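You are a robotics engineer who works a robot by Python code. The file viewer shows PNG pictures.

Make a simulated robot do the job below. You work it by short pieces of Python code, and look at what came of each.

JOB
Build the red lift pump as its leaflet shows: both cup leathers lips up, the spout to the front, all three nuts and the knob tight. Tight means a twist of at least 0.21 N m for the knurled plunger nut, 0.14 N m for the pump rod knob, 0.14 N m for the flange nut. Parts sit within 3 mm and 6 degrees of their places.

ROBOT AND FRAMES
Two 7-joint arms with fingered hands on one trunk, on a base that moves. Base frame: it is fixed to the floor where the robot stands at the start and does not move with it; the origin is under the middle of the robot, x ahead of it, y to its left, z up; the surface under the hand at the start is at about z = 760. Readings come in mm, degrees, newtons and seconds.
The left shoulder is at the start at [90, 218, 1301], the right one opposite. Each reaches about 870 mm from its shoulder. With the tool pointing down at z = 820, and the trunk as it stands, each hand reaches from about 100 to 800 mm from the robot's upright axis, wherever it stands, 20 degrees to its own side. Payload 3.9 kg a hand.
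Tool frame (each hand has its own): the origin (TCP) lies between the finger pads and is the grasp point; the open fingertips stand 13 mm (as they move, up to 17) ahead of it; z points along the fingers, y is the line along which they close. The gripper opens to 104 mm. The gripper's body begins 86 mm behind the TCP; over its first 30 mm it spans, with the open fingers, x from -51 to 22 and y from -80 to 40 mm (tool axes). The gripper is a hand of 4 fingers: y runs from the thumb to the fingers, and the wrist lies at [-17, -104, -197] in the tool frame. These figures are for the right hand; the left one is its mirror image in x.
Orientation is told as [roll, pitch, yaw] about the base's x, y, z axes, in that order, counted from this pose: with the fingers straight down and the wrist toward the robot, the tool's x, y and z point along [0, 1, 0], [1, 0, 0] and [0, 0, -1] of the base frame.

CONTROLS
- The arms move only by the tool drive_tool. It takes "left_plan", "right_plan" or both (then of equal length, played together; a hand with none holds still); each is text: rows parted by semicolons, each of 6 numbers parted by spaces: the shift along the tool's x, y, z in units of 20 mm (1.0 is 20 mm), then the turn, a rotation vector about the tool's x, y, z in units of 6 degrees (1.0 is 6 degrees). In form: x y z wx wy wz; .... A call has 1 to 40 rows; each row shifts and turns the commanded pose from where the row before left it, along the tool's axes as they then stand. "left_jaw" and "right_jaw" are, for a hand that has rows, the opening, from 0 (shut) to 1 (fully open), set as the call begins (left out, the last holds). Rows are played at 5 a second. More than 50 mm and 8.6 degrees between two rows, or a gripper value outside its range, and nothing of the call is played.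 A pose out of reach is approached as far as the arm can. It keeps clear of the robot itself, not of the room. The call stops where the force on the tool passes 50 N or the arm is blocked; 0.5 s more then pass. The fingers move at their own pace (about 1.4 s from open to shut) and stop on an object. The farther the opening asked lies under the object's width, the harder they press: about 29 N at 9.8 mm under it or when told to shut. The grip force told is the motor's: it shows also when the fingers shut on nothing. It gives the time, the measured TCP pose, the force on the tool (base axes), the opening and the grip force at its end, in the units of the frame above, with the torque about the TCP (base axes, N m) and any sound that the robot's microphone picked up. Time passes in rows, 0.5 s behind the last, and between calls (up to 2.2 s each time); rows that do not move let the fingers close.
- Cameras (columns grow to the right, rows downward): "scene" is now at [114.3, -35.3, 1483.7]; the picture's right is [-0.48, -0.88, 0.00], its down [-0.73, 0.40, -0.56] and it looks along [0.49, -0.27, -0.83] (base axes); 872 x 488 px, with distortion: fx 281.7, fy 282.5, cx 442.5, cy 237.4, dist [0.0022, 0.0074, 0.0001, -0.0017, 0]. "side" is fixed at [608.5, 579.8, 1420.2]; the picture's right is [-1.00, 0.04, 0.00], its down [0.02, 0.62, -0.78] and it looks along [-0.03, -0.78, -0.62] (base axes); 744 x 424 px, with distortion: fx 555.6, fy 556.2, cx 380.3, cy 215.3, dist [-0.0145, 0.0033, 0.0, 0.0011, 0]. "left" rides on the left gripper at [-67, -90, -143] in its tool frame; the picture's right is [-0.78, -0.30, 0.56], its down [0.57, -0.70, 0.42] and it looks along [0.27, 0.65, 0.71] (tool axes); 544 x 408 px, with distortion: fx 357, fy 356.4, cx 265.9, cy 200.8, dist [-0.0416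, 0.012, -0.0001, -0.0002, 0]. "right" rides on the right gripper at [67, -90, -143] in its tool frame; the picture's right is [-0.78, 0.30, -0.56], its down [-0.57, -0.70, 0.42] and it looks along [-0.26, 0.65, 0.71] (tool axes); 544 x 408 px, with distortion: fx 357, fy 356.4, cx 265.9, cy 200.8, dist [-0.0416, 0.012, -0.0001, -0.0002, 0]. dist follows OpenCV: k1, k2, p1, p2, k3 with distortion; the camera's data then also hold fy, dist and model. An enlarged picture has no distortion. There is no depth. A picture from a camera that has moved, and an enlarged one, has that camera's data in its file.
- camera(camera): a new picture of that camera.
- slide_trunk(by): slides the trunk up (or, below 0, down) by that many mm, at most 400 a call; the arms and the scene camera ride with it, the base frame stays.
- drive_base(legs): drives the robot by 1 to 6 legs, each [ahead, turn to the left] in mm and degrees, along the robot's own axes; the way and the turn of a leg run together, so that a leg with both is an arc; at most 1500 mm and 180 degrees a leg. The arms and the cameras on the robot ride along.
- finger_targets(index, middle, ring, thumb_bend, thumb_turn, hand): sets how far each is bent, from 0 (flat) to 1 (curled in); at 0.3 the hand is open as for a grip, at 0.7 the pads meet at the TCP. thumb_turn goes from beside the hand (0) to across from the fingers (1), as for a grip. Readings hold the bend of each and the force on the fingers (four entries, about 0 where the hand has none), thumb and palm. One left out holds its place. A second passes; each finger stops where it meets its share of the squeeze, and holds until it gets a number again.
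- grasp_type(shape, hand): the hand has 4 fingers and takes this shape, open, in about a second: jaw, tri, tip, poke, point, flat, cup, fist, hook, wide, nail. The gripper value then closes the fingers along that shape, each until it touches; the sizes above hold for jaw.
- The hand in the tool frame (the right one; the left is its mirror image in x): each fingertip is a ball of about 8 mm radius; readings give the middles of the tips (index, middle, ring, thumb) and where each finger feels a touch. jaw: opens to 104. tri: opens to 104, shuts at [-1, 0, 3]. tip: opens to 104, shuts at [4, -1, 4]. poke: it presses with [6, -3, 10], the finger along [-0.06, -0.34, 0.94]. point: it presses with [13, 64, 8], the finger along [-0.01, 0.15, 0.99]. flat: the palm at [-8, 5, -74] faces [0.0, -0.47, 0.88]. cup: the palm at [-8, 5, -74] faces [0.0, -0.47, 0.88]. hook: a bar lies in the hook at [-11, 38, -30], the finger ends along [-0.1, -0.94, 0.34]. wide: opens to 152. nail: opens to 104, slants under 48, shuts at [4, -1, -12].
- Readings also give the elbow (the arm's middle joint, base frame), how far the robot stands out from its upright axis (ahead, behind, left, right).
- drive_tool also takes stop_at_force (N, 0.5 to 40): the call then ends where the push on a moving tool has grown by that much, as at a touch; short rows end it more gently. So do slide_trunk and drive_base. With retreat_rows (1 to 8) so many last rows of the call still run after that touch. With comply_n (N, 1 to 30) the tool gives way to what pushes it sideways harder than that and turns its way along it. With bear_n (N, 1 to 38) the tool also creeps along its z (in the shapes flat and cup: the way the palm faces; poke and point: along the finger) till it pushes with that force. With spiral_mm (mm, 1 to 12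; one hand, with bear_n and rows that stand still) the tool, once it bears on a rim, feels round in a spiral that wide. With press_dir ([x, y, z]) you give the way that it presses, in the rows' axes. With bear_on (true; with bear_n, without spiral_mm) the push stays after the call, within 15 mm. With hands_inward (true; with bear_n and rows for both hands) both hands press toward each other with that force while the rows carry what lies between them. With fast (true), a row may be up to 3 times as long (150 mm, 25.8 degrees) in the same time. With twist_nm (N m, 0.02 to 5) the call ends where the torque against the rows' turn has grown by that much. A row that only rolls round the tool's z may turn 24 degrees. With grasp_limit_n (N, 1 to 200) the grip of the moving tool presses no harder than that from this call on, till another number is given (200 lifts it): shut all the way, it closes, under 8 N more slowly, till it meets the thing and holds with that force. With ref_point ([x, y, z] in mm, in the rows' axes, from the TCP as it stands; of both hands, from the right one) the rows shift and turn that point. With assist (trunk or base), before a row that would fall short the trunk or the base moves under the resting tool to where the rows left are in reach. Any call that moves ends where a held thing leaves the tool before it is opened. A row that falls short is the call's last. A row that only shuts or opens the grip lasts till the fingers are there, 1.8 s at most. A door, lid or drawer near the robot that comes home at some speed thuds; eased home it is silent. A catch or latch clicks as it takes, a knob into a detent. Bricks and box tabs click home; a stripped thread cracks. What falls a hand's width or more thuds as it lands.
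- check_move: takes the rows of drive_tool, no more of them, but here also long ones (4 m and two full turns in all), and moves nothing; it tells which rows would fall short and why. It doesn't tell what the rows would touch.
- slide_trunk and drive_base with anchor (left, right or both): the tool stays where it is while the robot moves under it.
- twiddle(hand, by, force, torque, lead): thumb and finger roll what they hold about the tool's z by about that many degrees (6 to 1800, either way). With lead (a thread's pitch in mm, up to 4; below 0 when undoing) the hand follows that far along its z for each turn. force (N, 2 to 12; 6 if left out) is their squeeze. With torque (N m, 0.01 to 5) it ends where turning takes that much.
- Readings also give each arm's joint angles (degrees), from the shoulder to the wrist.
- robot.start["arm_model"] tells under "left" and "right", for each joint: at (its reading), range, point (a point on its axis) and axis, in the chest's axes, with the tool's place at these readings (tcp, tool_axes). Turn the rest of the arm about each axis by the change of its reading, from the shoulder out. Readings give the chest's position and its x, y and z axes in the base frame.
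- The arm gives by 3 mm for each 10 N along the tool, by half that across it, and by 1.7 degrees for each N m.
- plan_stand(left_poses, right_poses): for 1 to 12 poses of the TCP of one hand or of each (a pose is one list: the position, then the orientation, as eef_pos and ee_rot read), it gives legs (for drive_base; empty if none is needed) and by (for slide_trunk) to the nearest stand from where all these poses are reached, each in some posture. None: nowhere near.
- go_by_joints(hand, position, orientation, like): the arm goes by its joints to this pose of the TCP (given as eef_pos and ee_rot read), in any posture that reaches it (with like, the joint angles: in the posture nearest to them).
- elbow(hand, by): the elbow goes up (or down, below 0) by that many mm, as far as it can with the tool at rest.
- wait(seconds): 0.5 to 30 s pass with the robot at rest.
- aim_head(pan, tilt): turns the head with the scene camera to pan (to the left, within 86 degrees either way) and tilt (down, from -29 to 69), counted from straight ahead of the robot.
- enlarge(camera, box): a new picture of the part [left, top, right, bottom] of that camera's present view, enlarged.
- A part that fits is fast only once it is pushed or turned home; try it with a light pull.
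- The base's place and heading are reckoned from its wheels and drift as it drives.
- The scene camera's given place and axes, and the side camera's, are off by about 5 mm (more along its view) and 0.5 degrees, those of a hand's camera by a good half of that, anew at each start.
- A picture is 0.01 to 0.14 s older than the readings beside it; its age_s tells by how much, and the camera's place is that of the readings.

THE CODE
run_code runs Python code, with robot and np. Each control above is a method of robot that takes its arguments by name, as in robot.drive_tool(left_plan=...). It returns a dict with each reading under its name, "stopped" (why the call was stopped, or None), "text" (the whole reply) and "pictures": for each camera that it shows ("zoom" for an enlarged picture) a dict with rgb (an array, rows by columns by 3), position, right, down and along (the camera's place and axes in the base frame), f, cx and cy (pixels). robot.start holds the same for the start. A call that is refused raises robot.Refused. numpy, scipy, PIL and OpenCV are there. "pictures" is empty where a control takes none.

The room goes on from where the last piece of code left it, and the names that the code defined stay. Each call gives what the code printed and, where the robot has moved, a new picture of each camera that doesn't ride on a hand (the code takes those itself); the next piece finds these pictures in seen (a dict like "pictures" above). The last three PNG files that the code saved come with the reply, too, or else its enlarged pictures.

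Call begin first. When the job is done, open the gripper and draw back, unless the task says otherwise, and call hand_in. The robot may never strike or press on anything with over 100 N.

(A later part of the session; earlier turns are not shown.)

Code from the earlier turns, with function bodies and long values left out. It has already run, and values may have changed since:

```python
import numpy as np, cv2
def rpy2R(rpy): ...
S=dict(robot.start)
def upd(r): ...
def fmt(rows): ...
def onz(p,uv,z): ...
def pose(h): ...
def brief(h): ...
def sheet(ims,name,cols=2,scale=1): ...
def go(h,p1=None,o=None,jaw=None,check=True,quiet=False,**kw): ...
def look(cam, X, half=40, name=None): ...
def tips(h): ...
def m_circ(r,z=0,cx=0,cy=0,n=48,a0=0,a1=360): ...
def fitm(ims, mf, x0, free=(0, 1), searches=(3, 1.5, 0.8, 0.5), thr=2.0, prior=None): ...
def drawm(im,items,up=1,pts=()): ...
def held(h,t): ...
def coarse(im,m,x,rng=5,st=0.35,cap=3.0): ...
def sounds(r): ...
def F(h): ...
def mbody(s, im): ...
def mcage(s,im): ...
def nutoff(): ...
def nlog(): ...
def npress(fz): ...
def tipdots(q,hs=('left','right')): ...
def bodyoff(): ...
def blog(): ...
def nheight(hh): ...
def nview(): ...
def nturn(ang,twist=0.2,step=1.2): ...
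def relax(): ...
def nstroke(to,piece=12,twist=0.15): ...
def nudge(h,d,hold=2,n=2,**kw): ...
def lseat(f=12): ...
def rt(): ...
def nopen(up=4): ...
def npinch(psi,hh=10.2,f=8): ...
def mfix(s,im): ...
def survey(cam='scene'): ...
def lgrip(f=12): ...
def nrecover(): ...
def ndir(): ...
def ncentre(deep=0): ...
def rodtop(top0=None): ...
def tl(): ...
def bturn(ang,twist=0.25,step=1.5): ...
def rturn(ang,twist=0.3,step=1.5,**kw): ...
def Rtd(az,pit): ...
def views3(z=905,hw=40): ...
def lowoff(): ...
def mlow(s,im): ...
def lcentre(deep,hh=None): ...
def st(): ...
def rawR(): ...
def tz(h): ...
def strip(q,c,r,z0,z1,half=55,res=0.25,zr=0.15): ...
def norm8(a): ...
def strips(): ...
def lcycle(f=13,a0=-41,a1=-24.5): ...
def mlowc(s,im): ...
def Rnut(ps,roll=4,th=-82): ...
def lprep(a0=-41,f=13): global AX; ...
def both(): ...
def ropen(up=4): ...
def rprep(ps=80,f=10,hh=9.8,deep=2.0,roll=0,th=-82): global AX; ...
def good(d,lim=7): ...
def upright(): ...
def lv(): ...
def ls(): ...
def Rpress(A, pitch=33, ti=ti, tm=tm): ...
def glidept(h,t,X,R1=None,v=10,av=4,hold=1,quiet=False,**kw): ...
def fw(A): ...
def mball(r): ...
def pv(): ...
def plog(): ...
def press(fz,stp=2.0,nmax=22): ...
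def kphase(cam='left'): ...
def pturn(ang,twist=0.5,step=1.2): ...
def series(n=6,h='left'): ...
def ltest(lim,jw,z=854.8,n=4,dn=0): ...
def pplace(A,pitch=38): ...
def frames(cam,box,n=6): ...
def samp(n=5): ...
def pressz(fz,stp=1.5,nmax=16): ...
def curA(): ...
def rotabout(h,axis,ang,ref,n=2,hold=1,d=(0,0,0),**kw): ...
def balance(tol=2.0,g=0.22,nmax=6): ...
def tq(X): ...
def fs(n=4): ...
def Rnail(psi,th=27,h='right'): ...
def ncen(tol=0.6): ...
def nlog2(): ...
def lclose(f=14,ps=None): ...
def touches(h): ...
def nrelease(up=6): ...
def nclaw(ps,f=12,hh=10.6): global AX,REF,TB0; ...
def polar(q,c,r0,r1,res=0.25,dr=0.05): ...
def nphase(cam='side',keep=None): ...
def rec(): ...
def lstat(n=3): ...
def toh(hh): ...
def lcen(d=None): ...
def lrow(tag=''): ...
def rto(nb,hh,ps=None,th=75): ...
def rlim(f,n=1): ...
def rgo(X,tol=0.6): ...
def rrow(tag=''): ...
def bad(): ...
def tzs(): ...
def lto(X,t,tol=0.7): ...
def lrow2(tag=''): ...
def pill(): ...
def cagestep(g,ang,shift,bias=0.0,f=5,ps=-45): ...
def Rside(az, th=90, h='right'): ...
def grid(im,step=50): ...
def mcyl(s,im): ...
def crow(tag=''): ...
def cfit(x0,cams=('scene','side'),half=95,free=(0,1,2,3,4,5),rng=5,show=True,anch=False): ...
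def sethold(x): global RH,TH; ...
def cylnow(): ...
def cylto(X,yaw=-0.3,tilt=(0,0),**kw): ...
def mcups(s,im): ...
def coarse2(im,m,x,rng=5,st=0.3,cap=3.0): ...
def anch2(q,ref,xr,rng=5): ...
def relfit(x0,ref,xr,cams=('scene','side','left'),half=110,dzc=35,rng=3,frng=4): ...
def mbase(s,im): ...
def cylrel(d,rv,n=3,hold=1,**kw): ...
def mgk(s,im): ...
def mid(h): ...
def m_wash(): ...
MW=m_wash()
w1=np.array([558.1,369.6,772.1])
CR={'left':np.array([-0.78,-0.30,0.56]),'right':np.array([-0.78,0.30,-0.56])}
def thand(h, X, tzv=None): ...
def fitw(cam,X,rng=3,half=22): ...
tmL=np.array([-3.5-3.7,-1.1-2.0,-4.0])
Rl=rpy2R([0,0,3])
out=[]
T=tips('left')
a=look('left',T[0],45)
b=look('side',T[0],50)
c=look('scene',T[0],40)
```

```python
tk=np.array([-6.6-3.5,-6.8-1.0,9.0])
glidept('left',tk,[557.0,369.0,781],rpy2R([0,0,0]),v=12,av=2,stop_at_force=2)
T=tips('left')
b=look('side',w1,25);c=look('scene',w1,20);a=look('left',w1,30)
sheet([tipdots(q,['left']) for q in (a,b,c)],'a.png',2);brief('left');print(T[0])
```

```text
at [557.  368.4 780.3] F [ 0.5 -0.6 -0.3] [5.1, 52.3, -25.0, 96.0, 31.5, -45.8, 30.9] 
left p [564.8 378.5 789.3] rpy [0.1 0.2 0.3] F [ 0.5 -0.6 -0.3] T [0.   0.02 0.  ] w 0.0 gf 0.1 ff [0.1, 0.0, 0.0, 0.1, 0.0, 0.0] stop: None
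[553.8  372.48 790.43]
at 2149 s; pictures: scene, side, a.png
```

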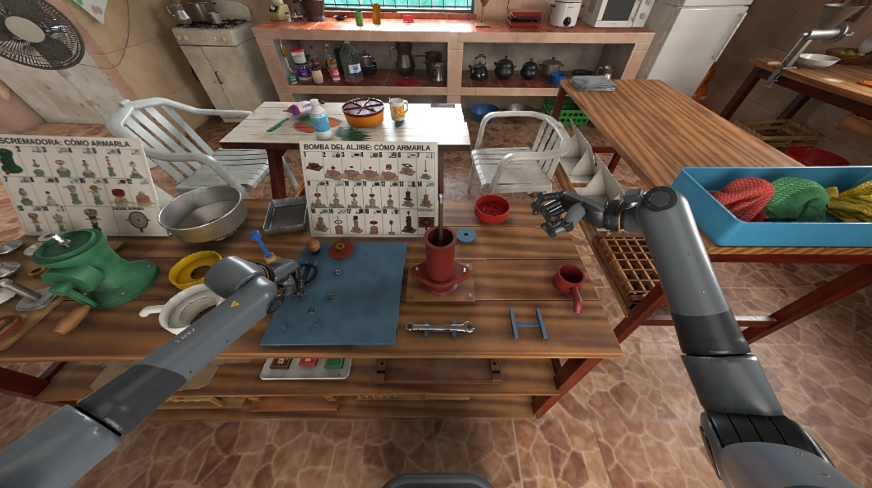

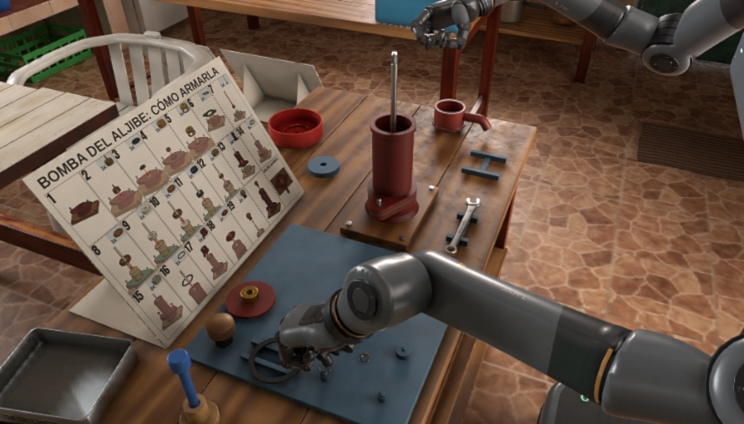

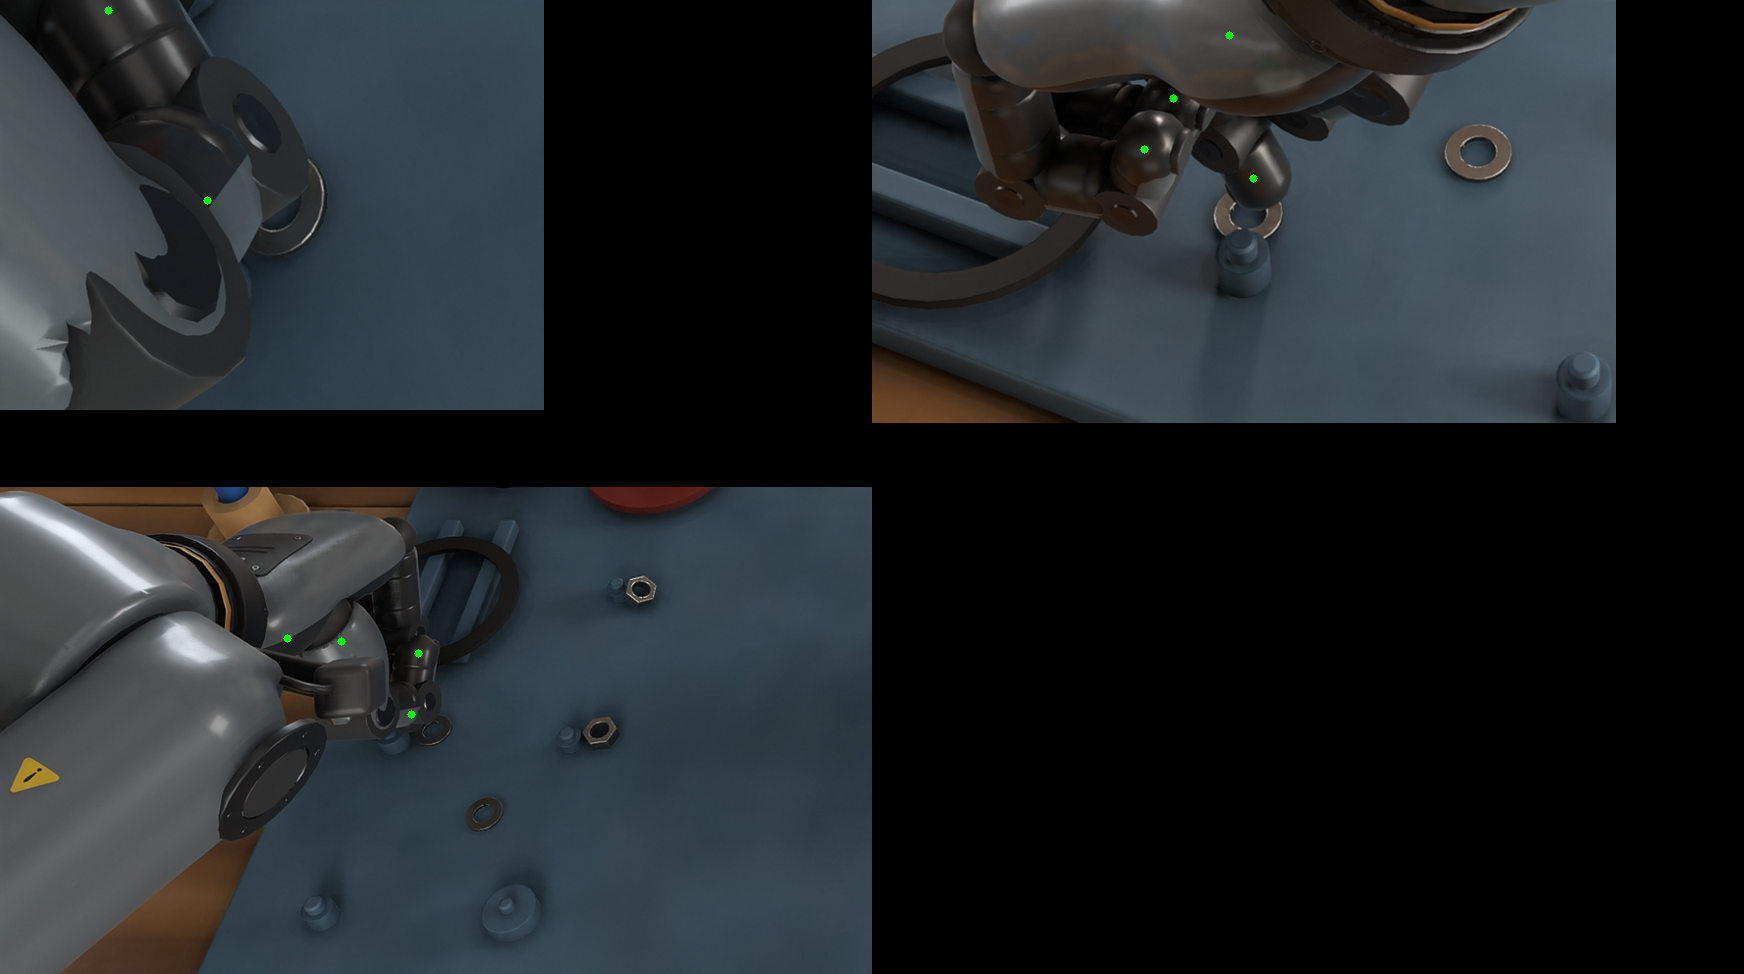

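```python
nudge('left',[3.5,-0.5,0],hold=1)
r=nudge('left',[0,0,-16],n=8,hold=1,stop_at_force=1.5) if False else upd(robot.drive_tool(left_plan=fmt([[0,0,0.1,0,0,0]]*8),stop_at_force=1.5))
brief('left');print(S.get('left_touch'),tips('left')[0])
b=look('side',w1,25);c=look('scene',w1,20)
sheet([tipdots(q,['left']) for q in (b,c)],'a.png',2)
```

```text
left p [568.6 377.2 778.6] rpy [0.2 0.2 0.3] F [-0.3 -0.6  1.1] T [ 0.04  0.02 -0.01] w 0.0 gf 0.1 ff [1.3, 0.0, 0.0, 0.0, 0.0, 0.0] stop: stopped in row 8 (left hand): the force on the tool changed by as much as was asked; the commanded pose now lies on the row's line, as far along as the tool got
[[-1.5, -7.7, 6.9], None, None, None] [558.27 371.64 779.32]
at 2153 s; pictures: scene, side, a.png
```

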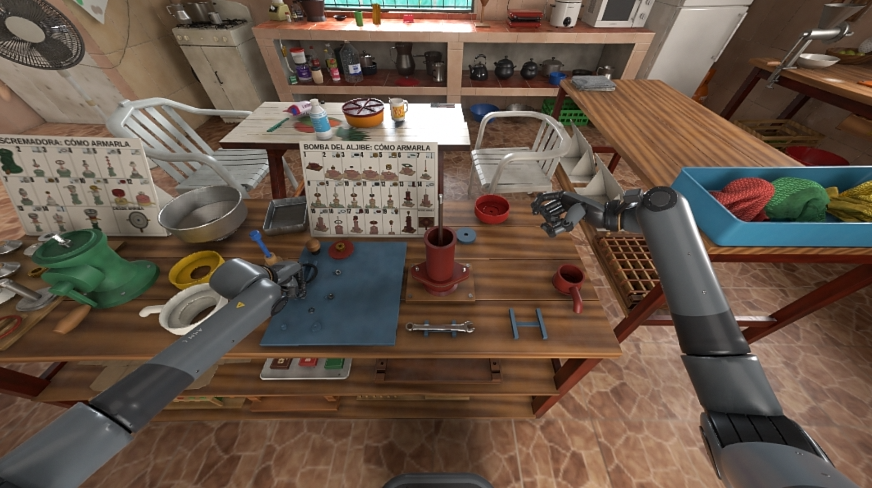

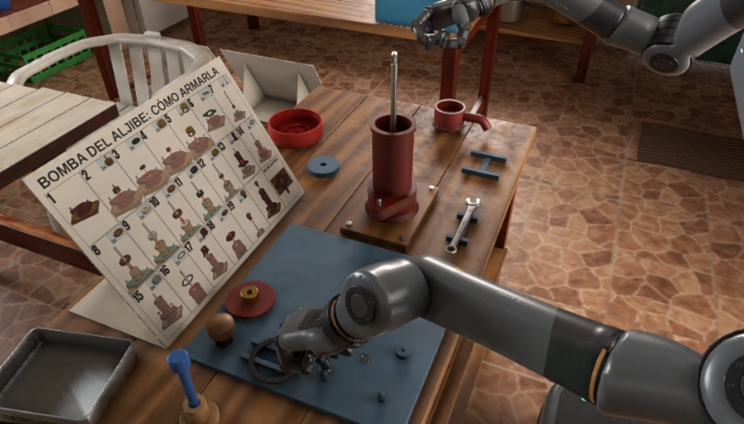

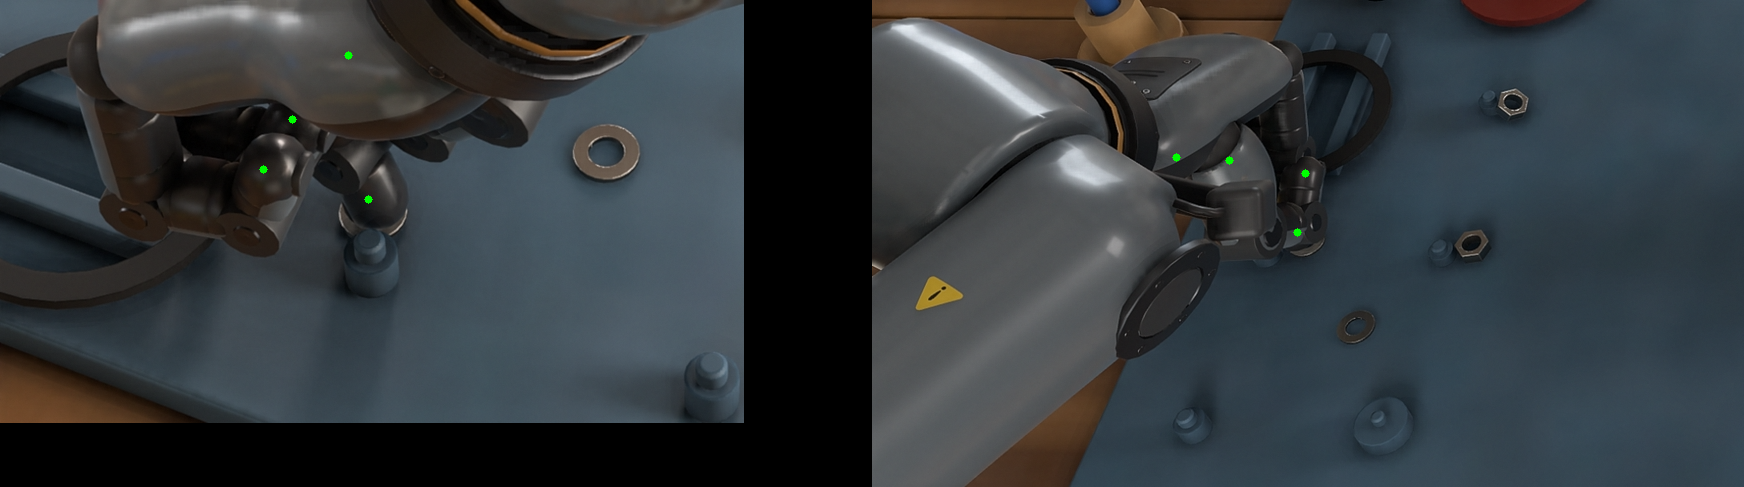

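```python
r=upd(robot.drive_tool(left_plan=fmt([[-0.1,0,0,0,0,0]]*16+[[0]*6]),bear_n=2,press_dir=[0,0,1]))
brief('left');print(S.get('left_touch'),tips('left')[0]);sounds(r)
nudge('left',[0,0,8],n=2,hold=0);nudge('left',[0,0,42],n=3,hold=1)
b=look('side',[558,345,772],45);c=look('scene',[558,345,772],20)
sheet([q['rgb'] for q in (b,c)],'a.png',2)
```

```text
left p [568.8 344.8 781.3] rpy [ 0.1  0.2 -0.2] F [-0.1  0.9 -0.1] T [ 0.02  0.01 -0.01] w 0.0 gf 0.0 ff [0.5, 0.0, 0.0, 0.1, 0.1, 0.0] stop: None
[[-10.9, 3.1, 11.0], None, None, None] [568.51 336.98 778.69]
at 2159 s; pictures: scene, side, a.png
```

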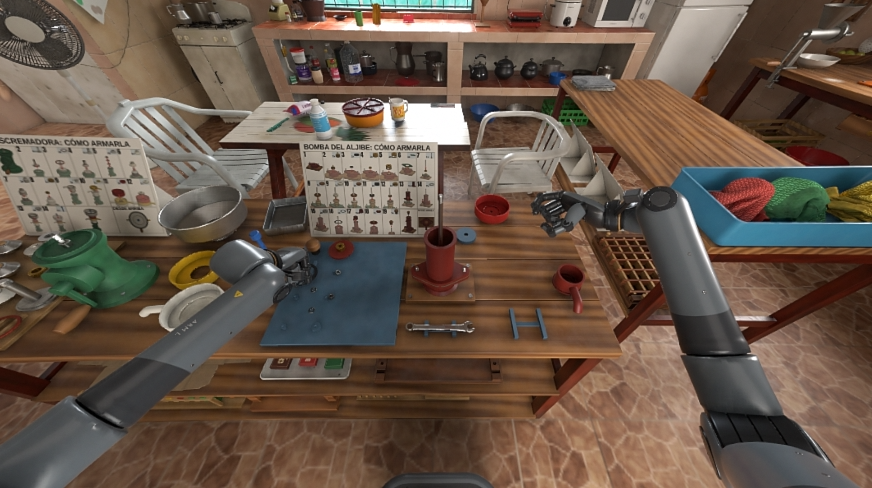

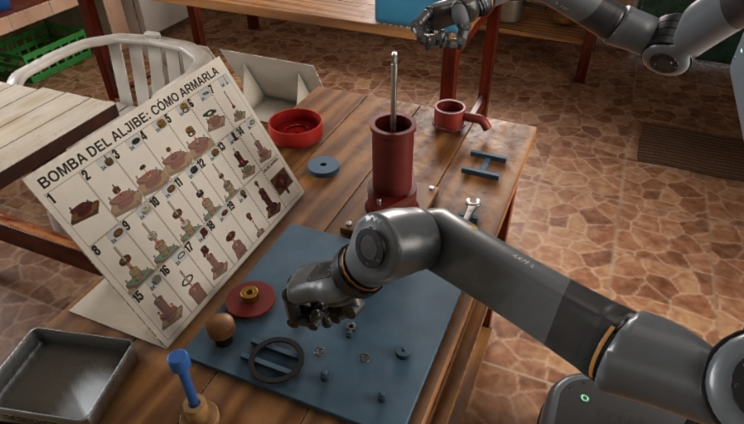

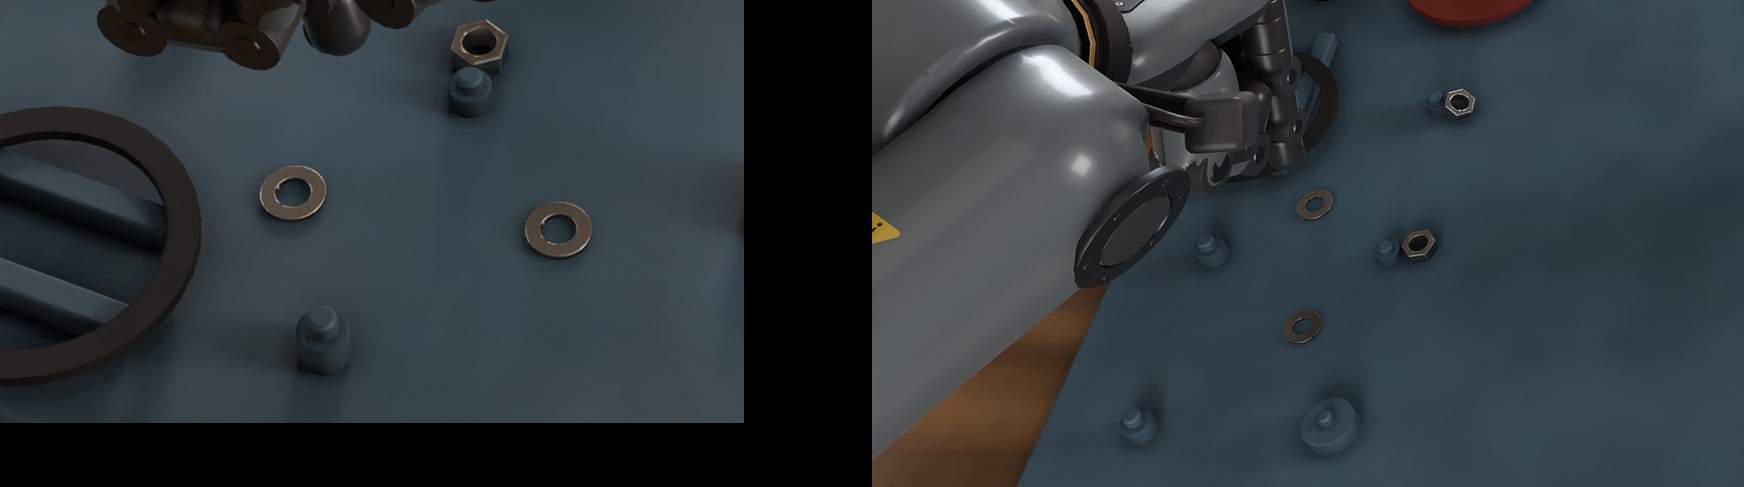

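```python
upd(robot.grasp_type(shape='nail',hand='left'))
go('left',jaw=0.25,check=False,hold=4,quiet=True)
x,n,m,im,q=fitw('side',onz(b,[293,193],772.1),3);print(x,n,m);w1=x.copy()
Rl=rpy2R([0,0,-10])
glidept('left',tmL,w1+[0,0,18],Rl,v=12,av=3,stop_at_force=2)
glidept('left',tmL,w1+[0,0,3.5],Rl,v=5,av=3,stop_at_force=2)
out=[]
for c in ['left','side','scene']:
    x,n,m,im,q=fitw(c,w1);print(c,x.round(1),n,m,thand('left',x).round(1));out.append(im)
sheet(out,'a.png',2);print(S['left_fingertips'],mid('left'));brief('left')
```

```text
[578.52 347.47 772.1 ] 64 0.04
  at [578.1 346.3 789. ] F [-0.5  0.9 -0.2] [10.4, 51.9, -28.7, 92.8, 39.5, -43.4, 19.2] 
  at [578.9 348.4 775.3] F [ 0.  -0.8  0.1] [10.7, 51.1, -29.5, 90.4, 40.7, -41.5, 17.3] 
left [577.6 347.4 772.1] 55 0.12 [-5.1 -2.9 -3.1]
side [578.5 347.5 772.1] 52 0.04 [-4.9 -2.  -3.1]
scene [577.8 348.8 772.1] 36 0.11 [-3.7 -3.  -3.1]
[[-9.0, 20.3, -11.1], [10.5, -2.3, -45.1], [29.9, -7.5, -52.5], [0.1, -22.4, -12.7]] [ -4.45  -1.05 -11.9 ]
left p [583.2 354.9 771.2] rpy [ -0.4   0.1 -10.1] F [ 0.  -0.8  0.1] T [-0.01  0.02  0.  ] w 25.3 gf 0.2 ff [0.0, 0.1, 0.0, 0.1, 0.1, 0.1] stop: None
at 2166 s; pictures: scene, side, a.png
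```

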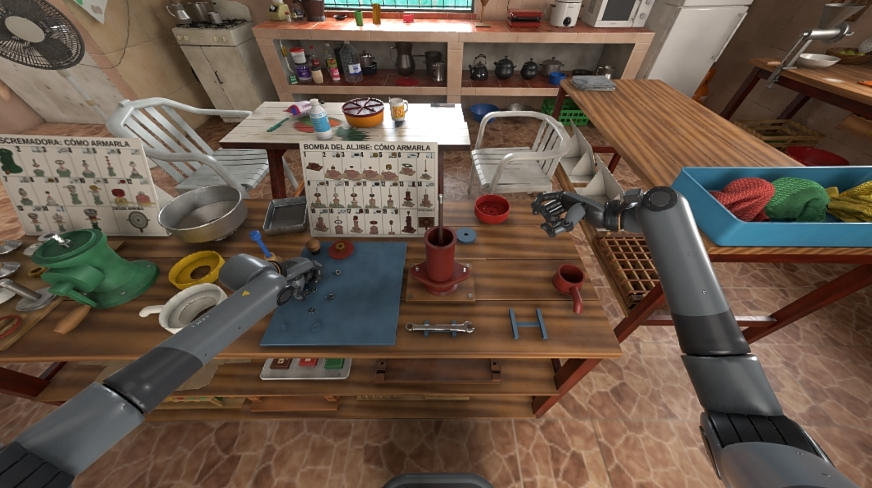

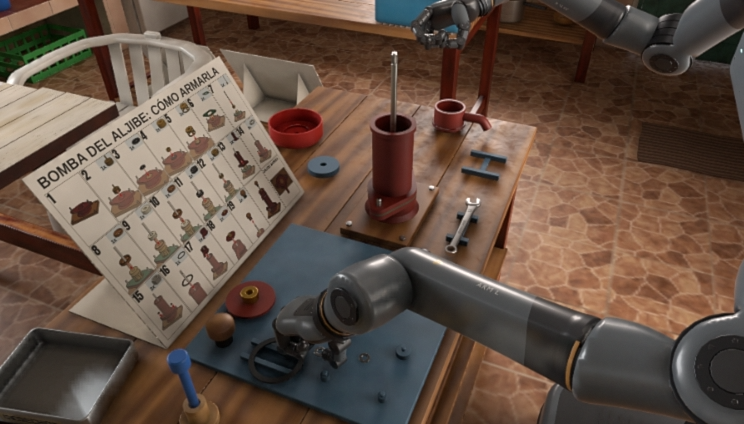

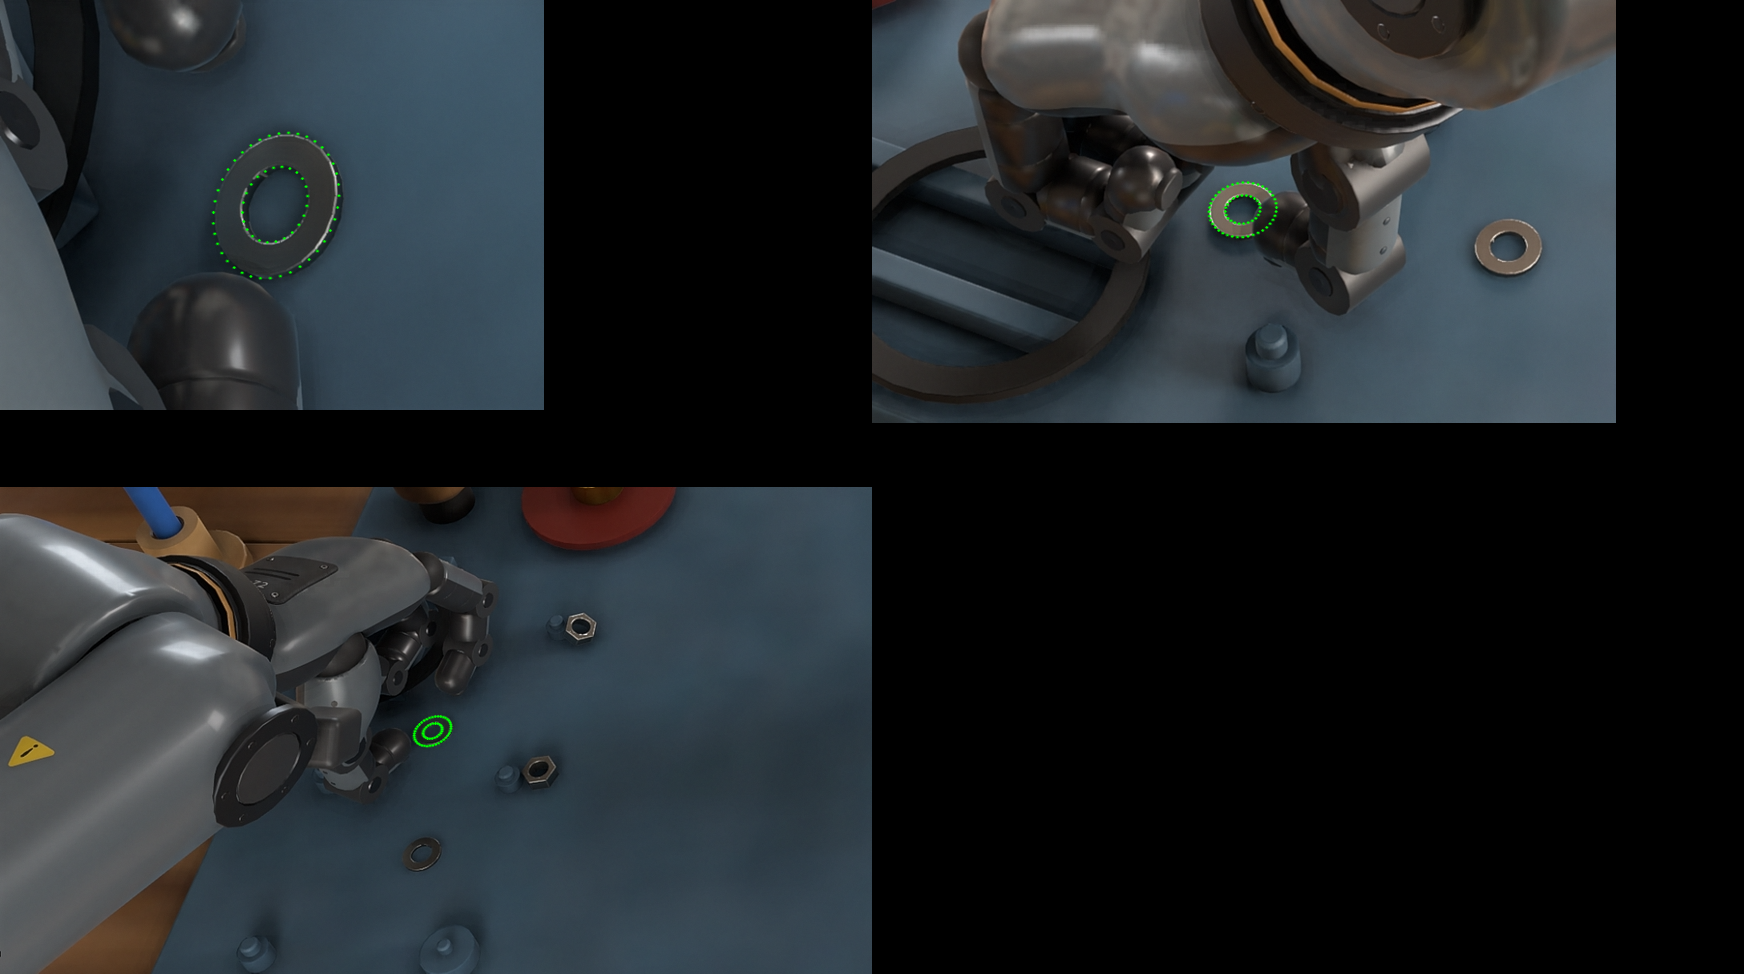

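```python
Z6=[0]*6
r=upd(robot.drive_tool(left_plan=fmt([Z6]*4),bear_n=3));brief('left');print(S.get('left_touch'))
x,n,m,im0,q=fitw('left',w1);print(x.round(1),n,m,thand('left',x).round(1),thand('left',x,-5.6).round(1))
r=upd(robot.drive_tool(left_plan=fmt([Z6]*3),left_jaw=0.0,grasp_limit_n=5,bear_n=3));brief('left');print(S.get('left_touch'),S['left_fingertips']);sounds(r)
a=look('left',w1,22);b=look('side',w1,22);c=look('scene',w1,20)
sheet([im0,a['rgb'],b['rgb'],c['rgb']],'a.png',2)
```

```text
left p [584.  354.2 767.7] rpy [ -0.3   0.1 -10. ] F [-0.3 -0.3  0.3] T [ 0.02 -0.    0.01] w 25.3 gf 0.1 ff [0.1, 0.1, 0.1, 0.1, 0.1, 0.0] stop: None
[[-10.9, 3.1, 11.0], None, None, None]
[579.9 347.4 772.1] 54 0.12 [-4.2 -1.7 -6.7] [-3.7 -1.  -5.6]
left p [584.  353.3 766.9] rpy [ -0.2  -0.1 -10.2] F [ 0.3 -1.   2.5] T [0.01 0.   0.01] w 0.2 gf 5.3 ff [0.1, 0.0, 0.1, 0.1, 0.0, 0.0] stop: None
[[-10.9, 3.1, 11.0], None, None, None] [[-7.1, 1.6, -12.6], [10.8, -2.9, -48.6], [30.1, -6.6, -57.6], [0.7, -7.5, -14.6]]
at 2169 s; pictures: scene, side, a.png
```

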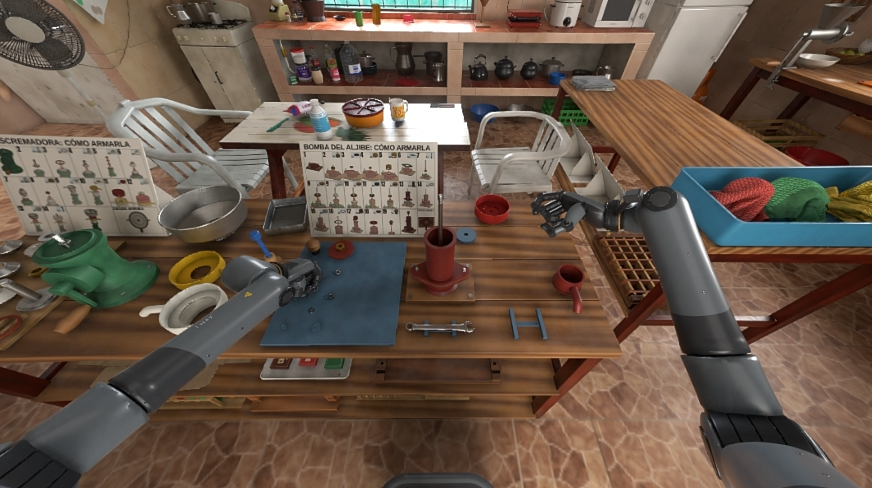

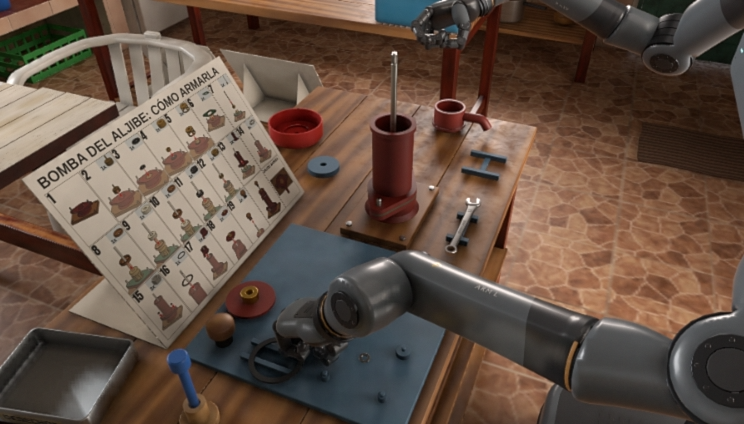

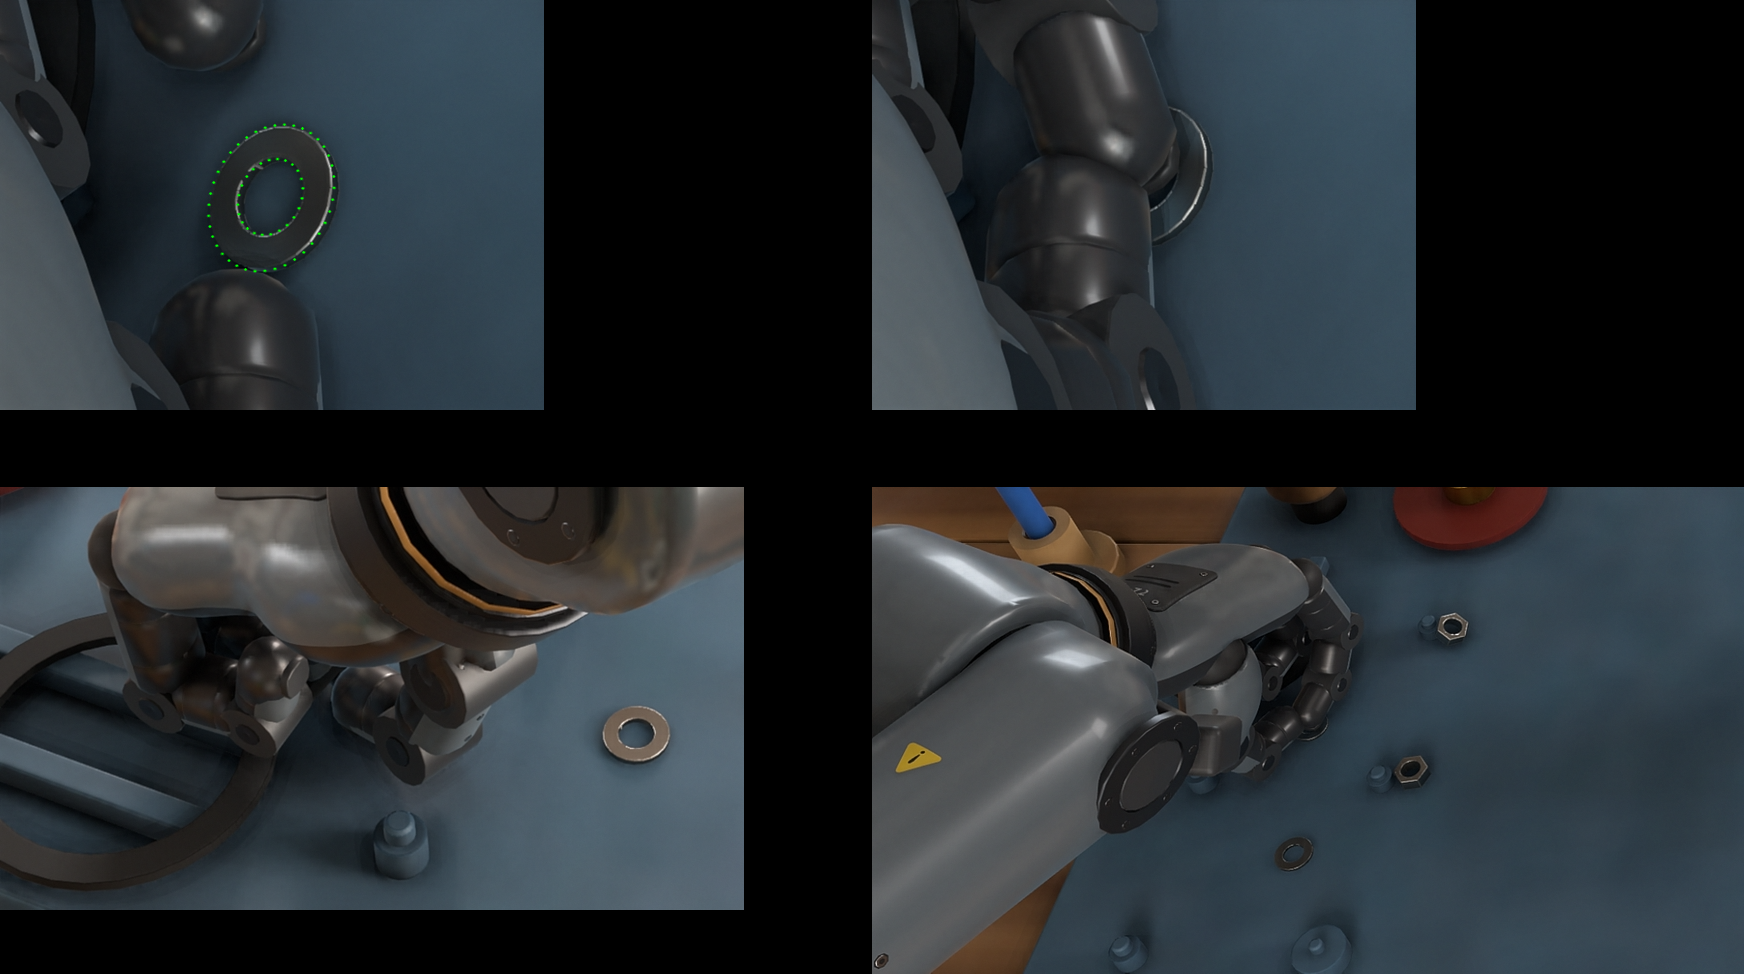

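```python
nudge('left',[0,0,5],hold=0)
go('left',jaw=0.25,check=False,hold=4,quiet=True)
x,n,m,im0,q=fitw('side',w1);print(x.round(1),n,m);w1=x.copy()
r=upd(robot.drive_tool(left_plan=fmt([Z6]*10),bear_n=3));brief('left');print(F('left'),[l for l in r['text'].split('\n') if 'touch' in l or 'bear' in l])
x,n,m,im1,q=fitw('left',w1);print(x.round(1),n,m,thand('left',x).round(1),thand('left',x,-5.6).round(1));print(S['left_fingertips'])
b=look('side',w1,22);c=look('scene',w1,20)
sheet([im0,im1,b['rgb'],c['rgb']],'a.png',2)
```

```text
[580.8 346.9 772.1] 59 0.04
left p [582.8 355.9 766.6] rpy [ -0.3   0.  -10.2] F [-1.4  1.7  2.7] T [-0.01 -0.   -0.03] w 26.1 gf 0.0 ff [1.4, 0.0, 0.1, 0.0, 2.1, 0.0] stop: None
[0.29 0.39 1.95] ['left_touch: [[-11.4, 17.7, -3.2], -, -, [-5.8, -15.5, -5.0]]']
[581.8 347.5 772.1] 57 0.09 [-5.2  1.8 -7.8] [-4.3  3.2 -5.6]
[[-9.0, 20.1, -12.0], [10.8, -3.0, -46.3], [29.8, -7.8, -55.0], [-0.3, -21.1, -12.5]]
at 2175 s; pictures: scene, side, a.png
```

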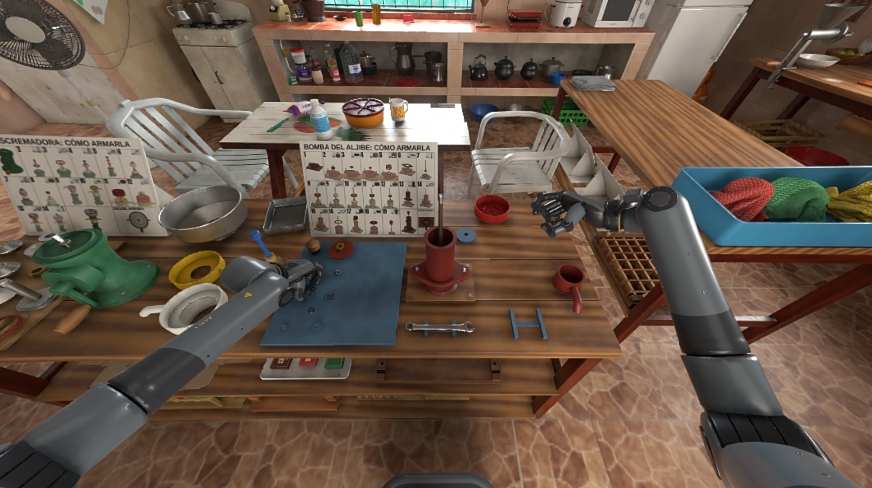

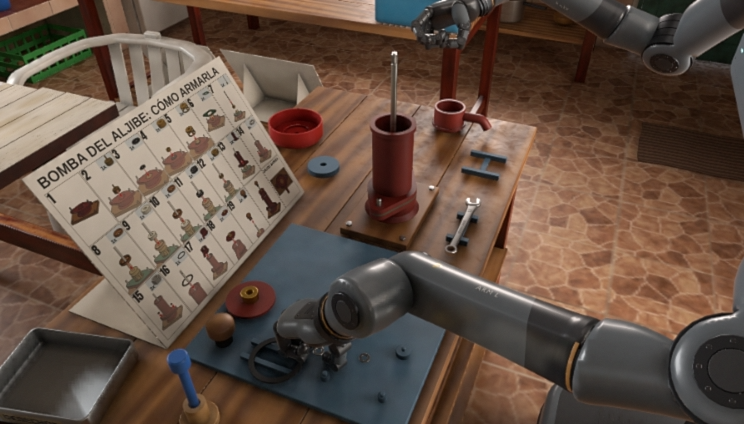

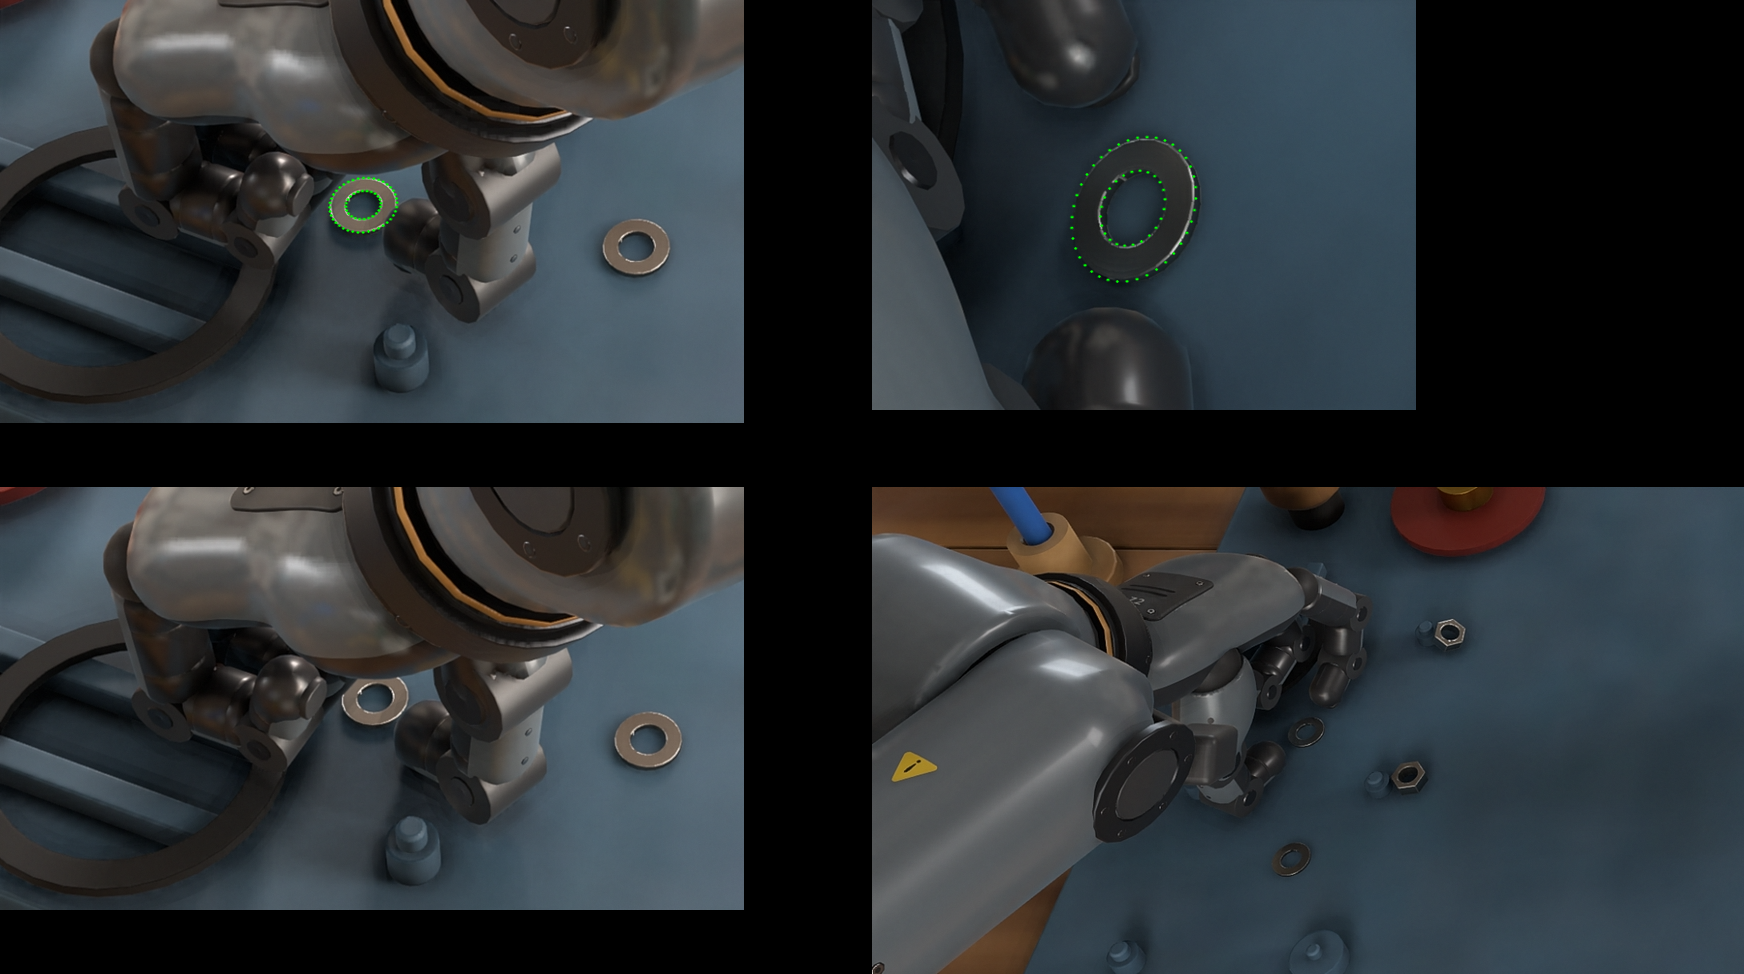

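```python
def tch(r): return [l for l in r['text'].split('\n') if '_touch' in l]
r=upd(robot.drive_tool(left_plan=fmt([Z6]*3),left_jaw=0.0,grasp_limit_n=5,bear_n=3));brief('left');print(tch(r),S['left_fingertips']);sounds(r)
a=look('left',w1,22);b=look('side',w1,22);c=look('scene',w1,20)
sheet([a['rgb'],b['rgb'],c['rgb']],'a.png',2)
```

```text
left p [583.6 354.7 765.9] rpy [ -0.3  -0.1 -10. ] F [ 0.4 -0.6  4. ] T [-0.04  0.02  0.  ] w 6.7 gf 4.7 ff [4.9, 0.0, 0.0, 0.1, 5.2, 0.0] stop: None
['left_touch: [[-5.7, 4.9, -3.6], -, -, [-4.8, -11.3, -4.0]]'] [[-8.7, 8.0, -11.6], [10.8, -3.0, -46.3], [29.8, -7.8, -55.0], [-0.3, -16.3, -12.5]]
at 2176 s; pictures: scene, side, a.png
```

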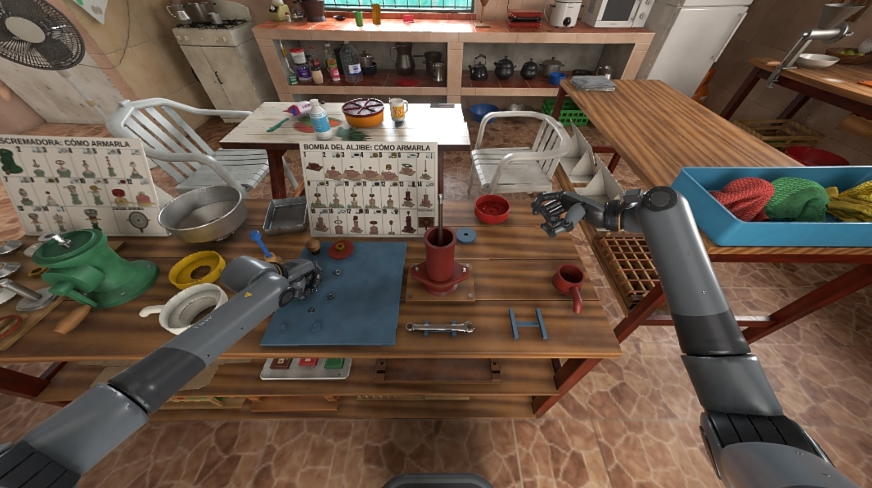

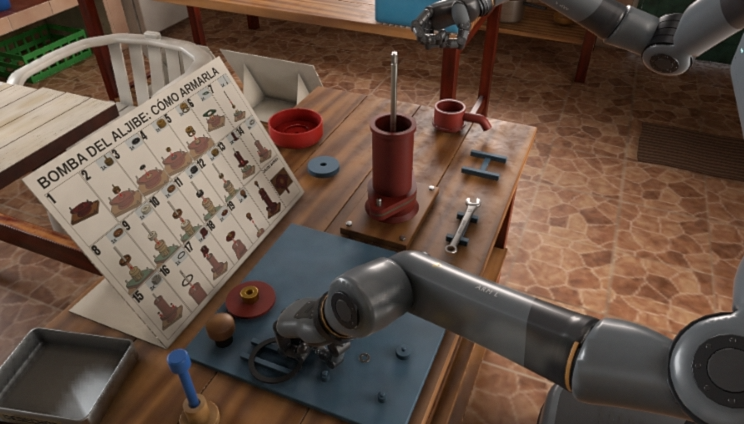

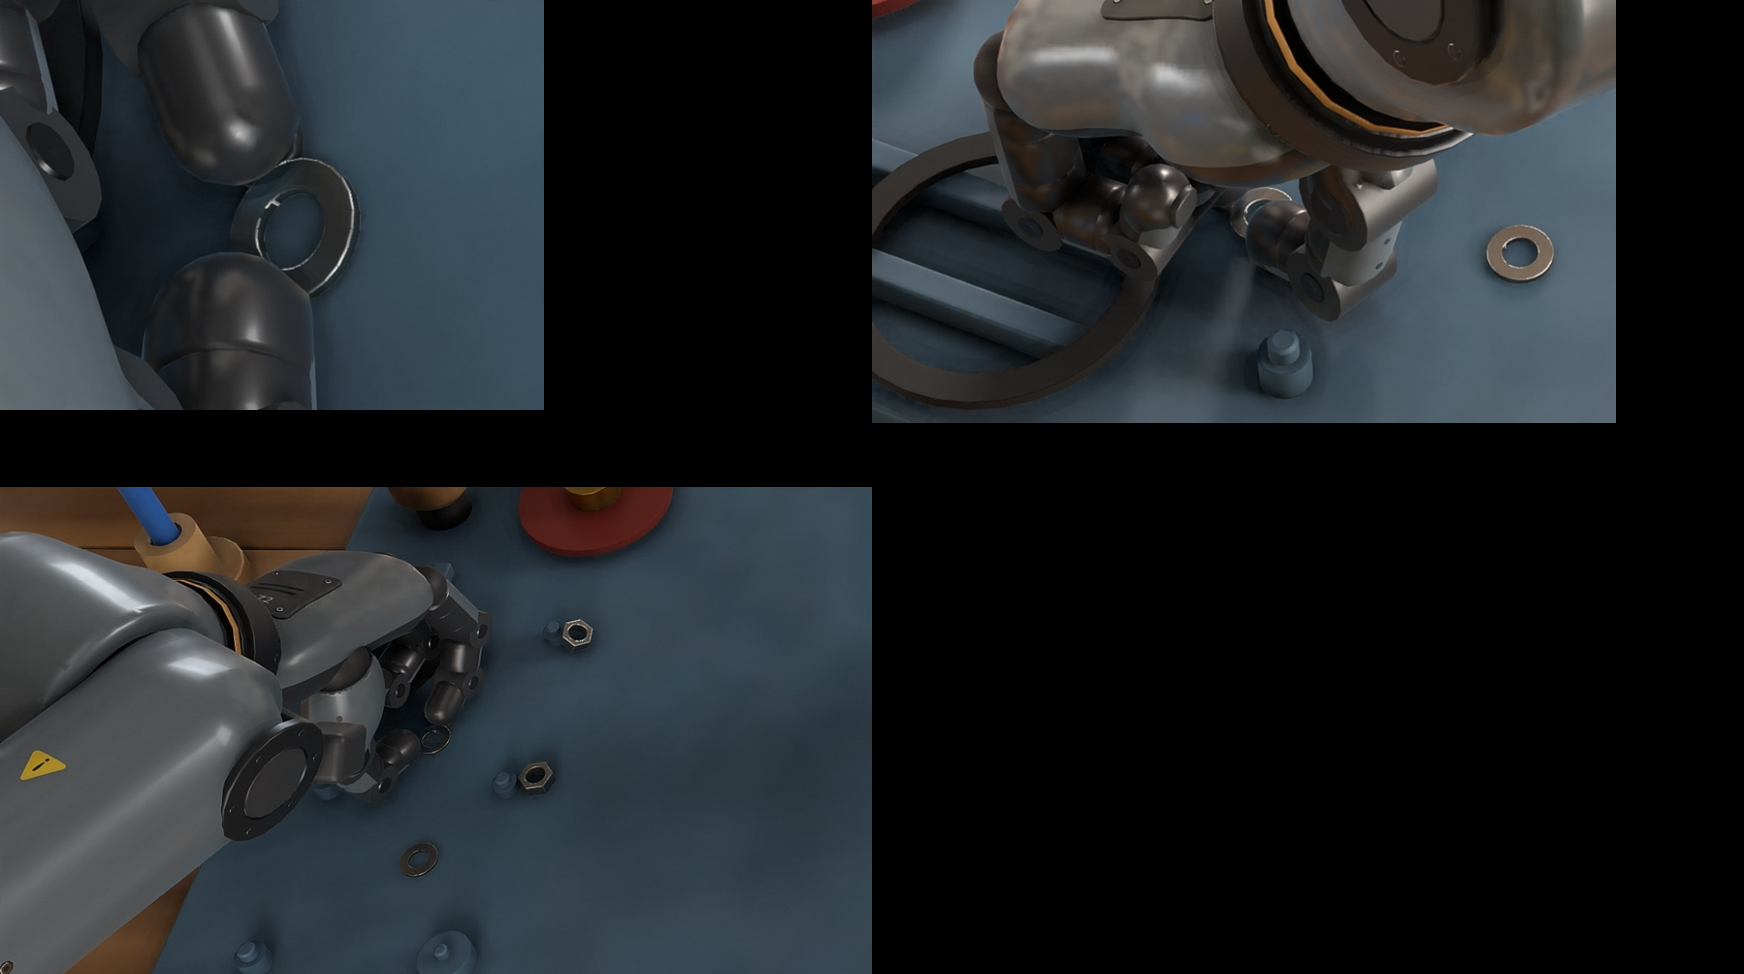

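```python
r=upd(robot.drive_tool(left_plan=fmt([[0,0,-0.4,0,0,0],Z6])));brief('left');print(tch(r),S['left_fingertips']);sounds(r)
X=held('left',[-8,-3,-4])
a=look('left',X,22);b=look('side',X,22);c=look('scene',X,20)
sheet([a['rgb'],b['rgb'],c['rgb']],'a.png',2)
```

```text
left p [582.9 354.4 771.5] rpy [ -0.3   0.1 -10.1] F [ 0.3 -0.3  0. ] T [ 0.01  0.01 -0.03] w 6.1 gf 4.8 ff [4.7, 0.0, 0.0, 0.1, 4.7, 0.0] stop: None
['left_touch: [[-6.0, 3.3, -4.0], -, -, [-4.5, -11.2, -3.9]]'] [[-8.7, 8.0, -11.6], [10.6, -2.8, -52.3], [30.6, -7.0, -60.3], [-0.3, -16.2, -12.1]]
at 2177 s; pictures: scene, side, a.png
```

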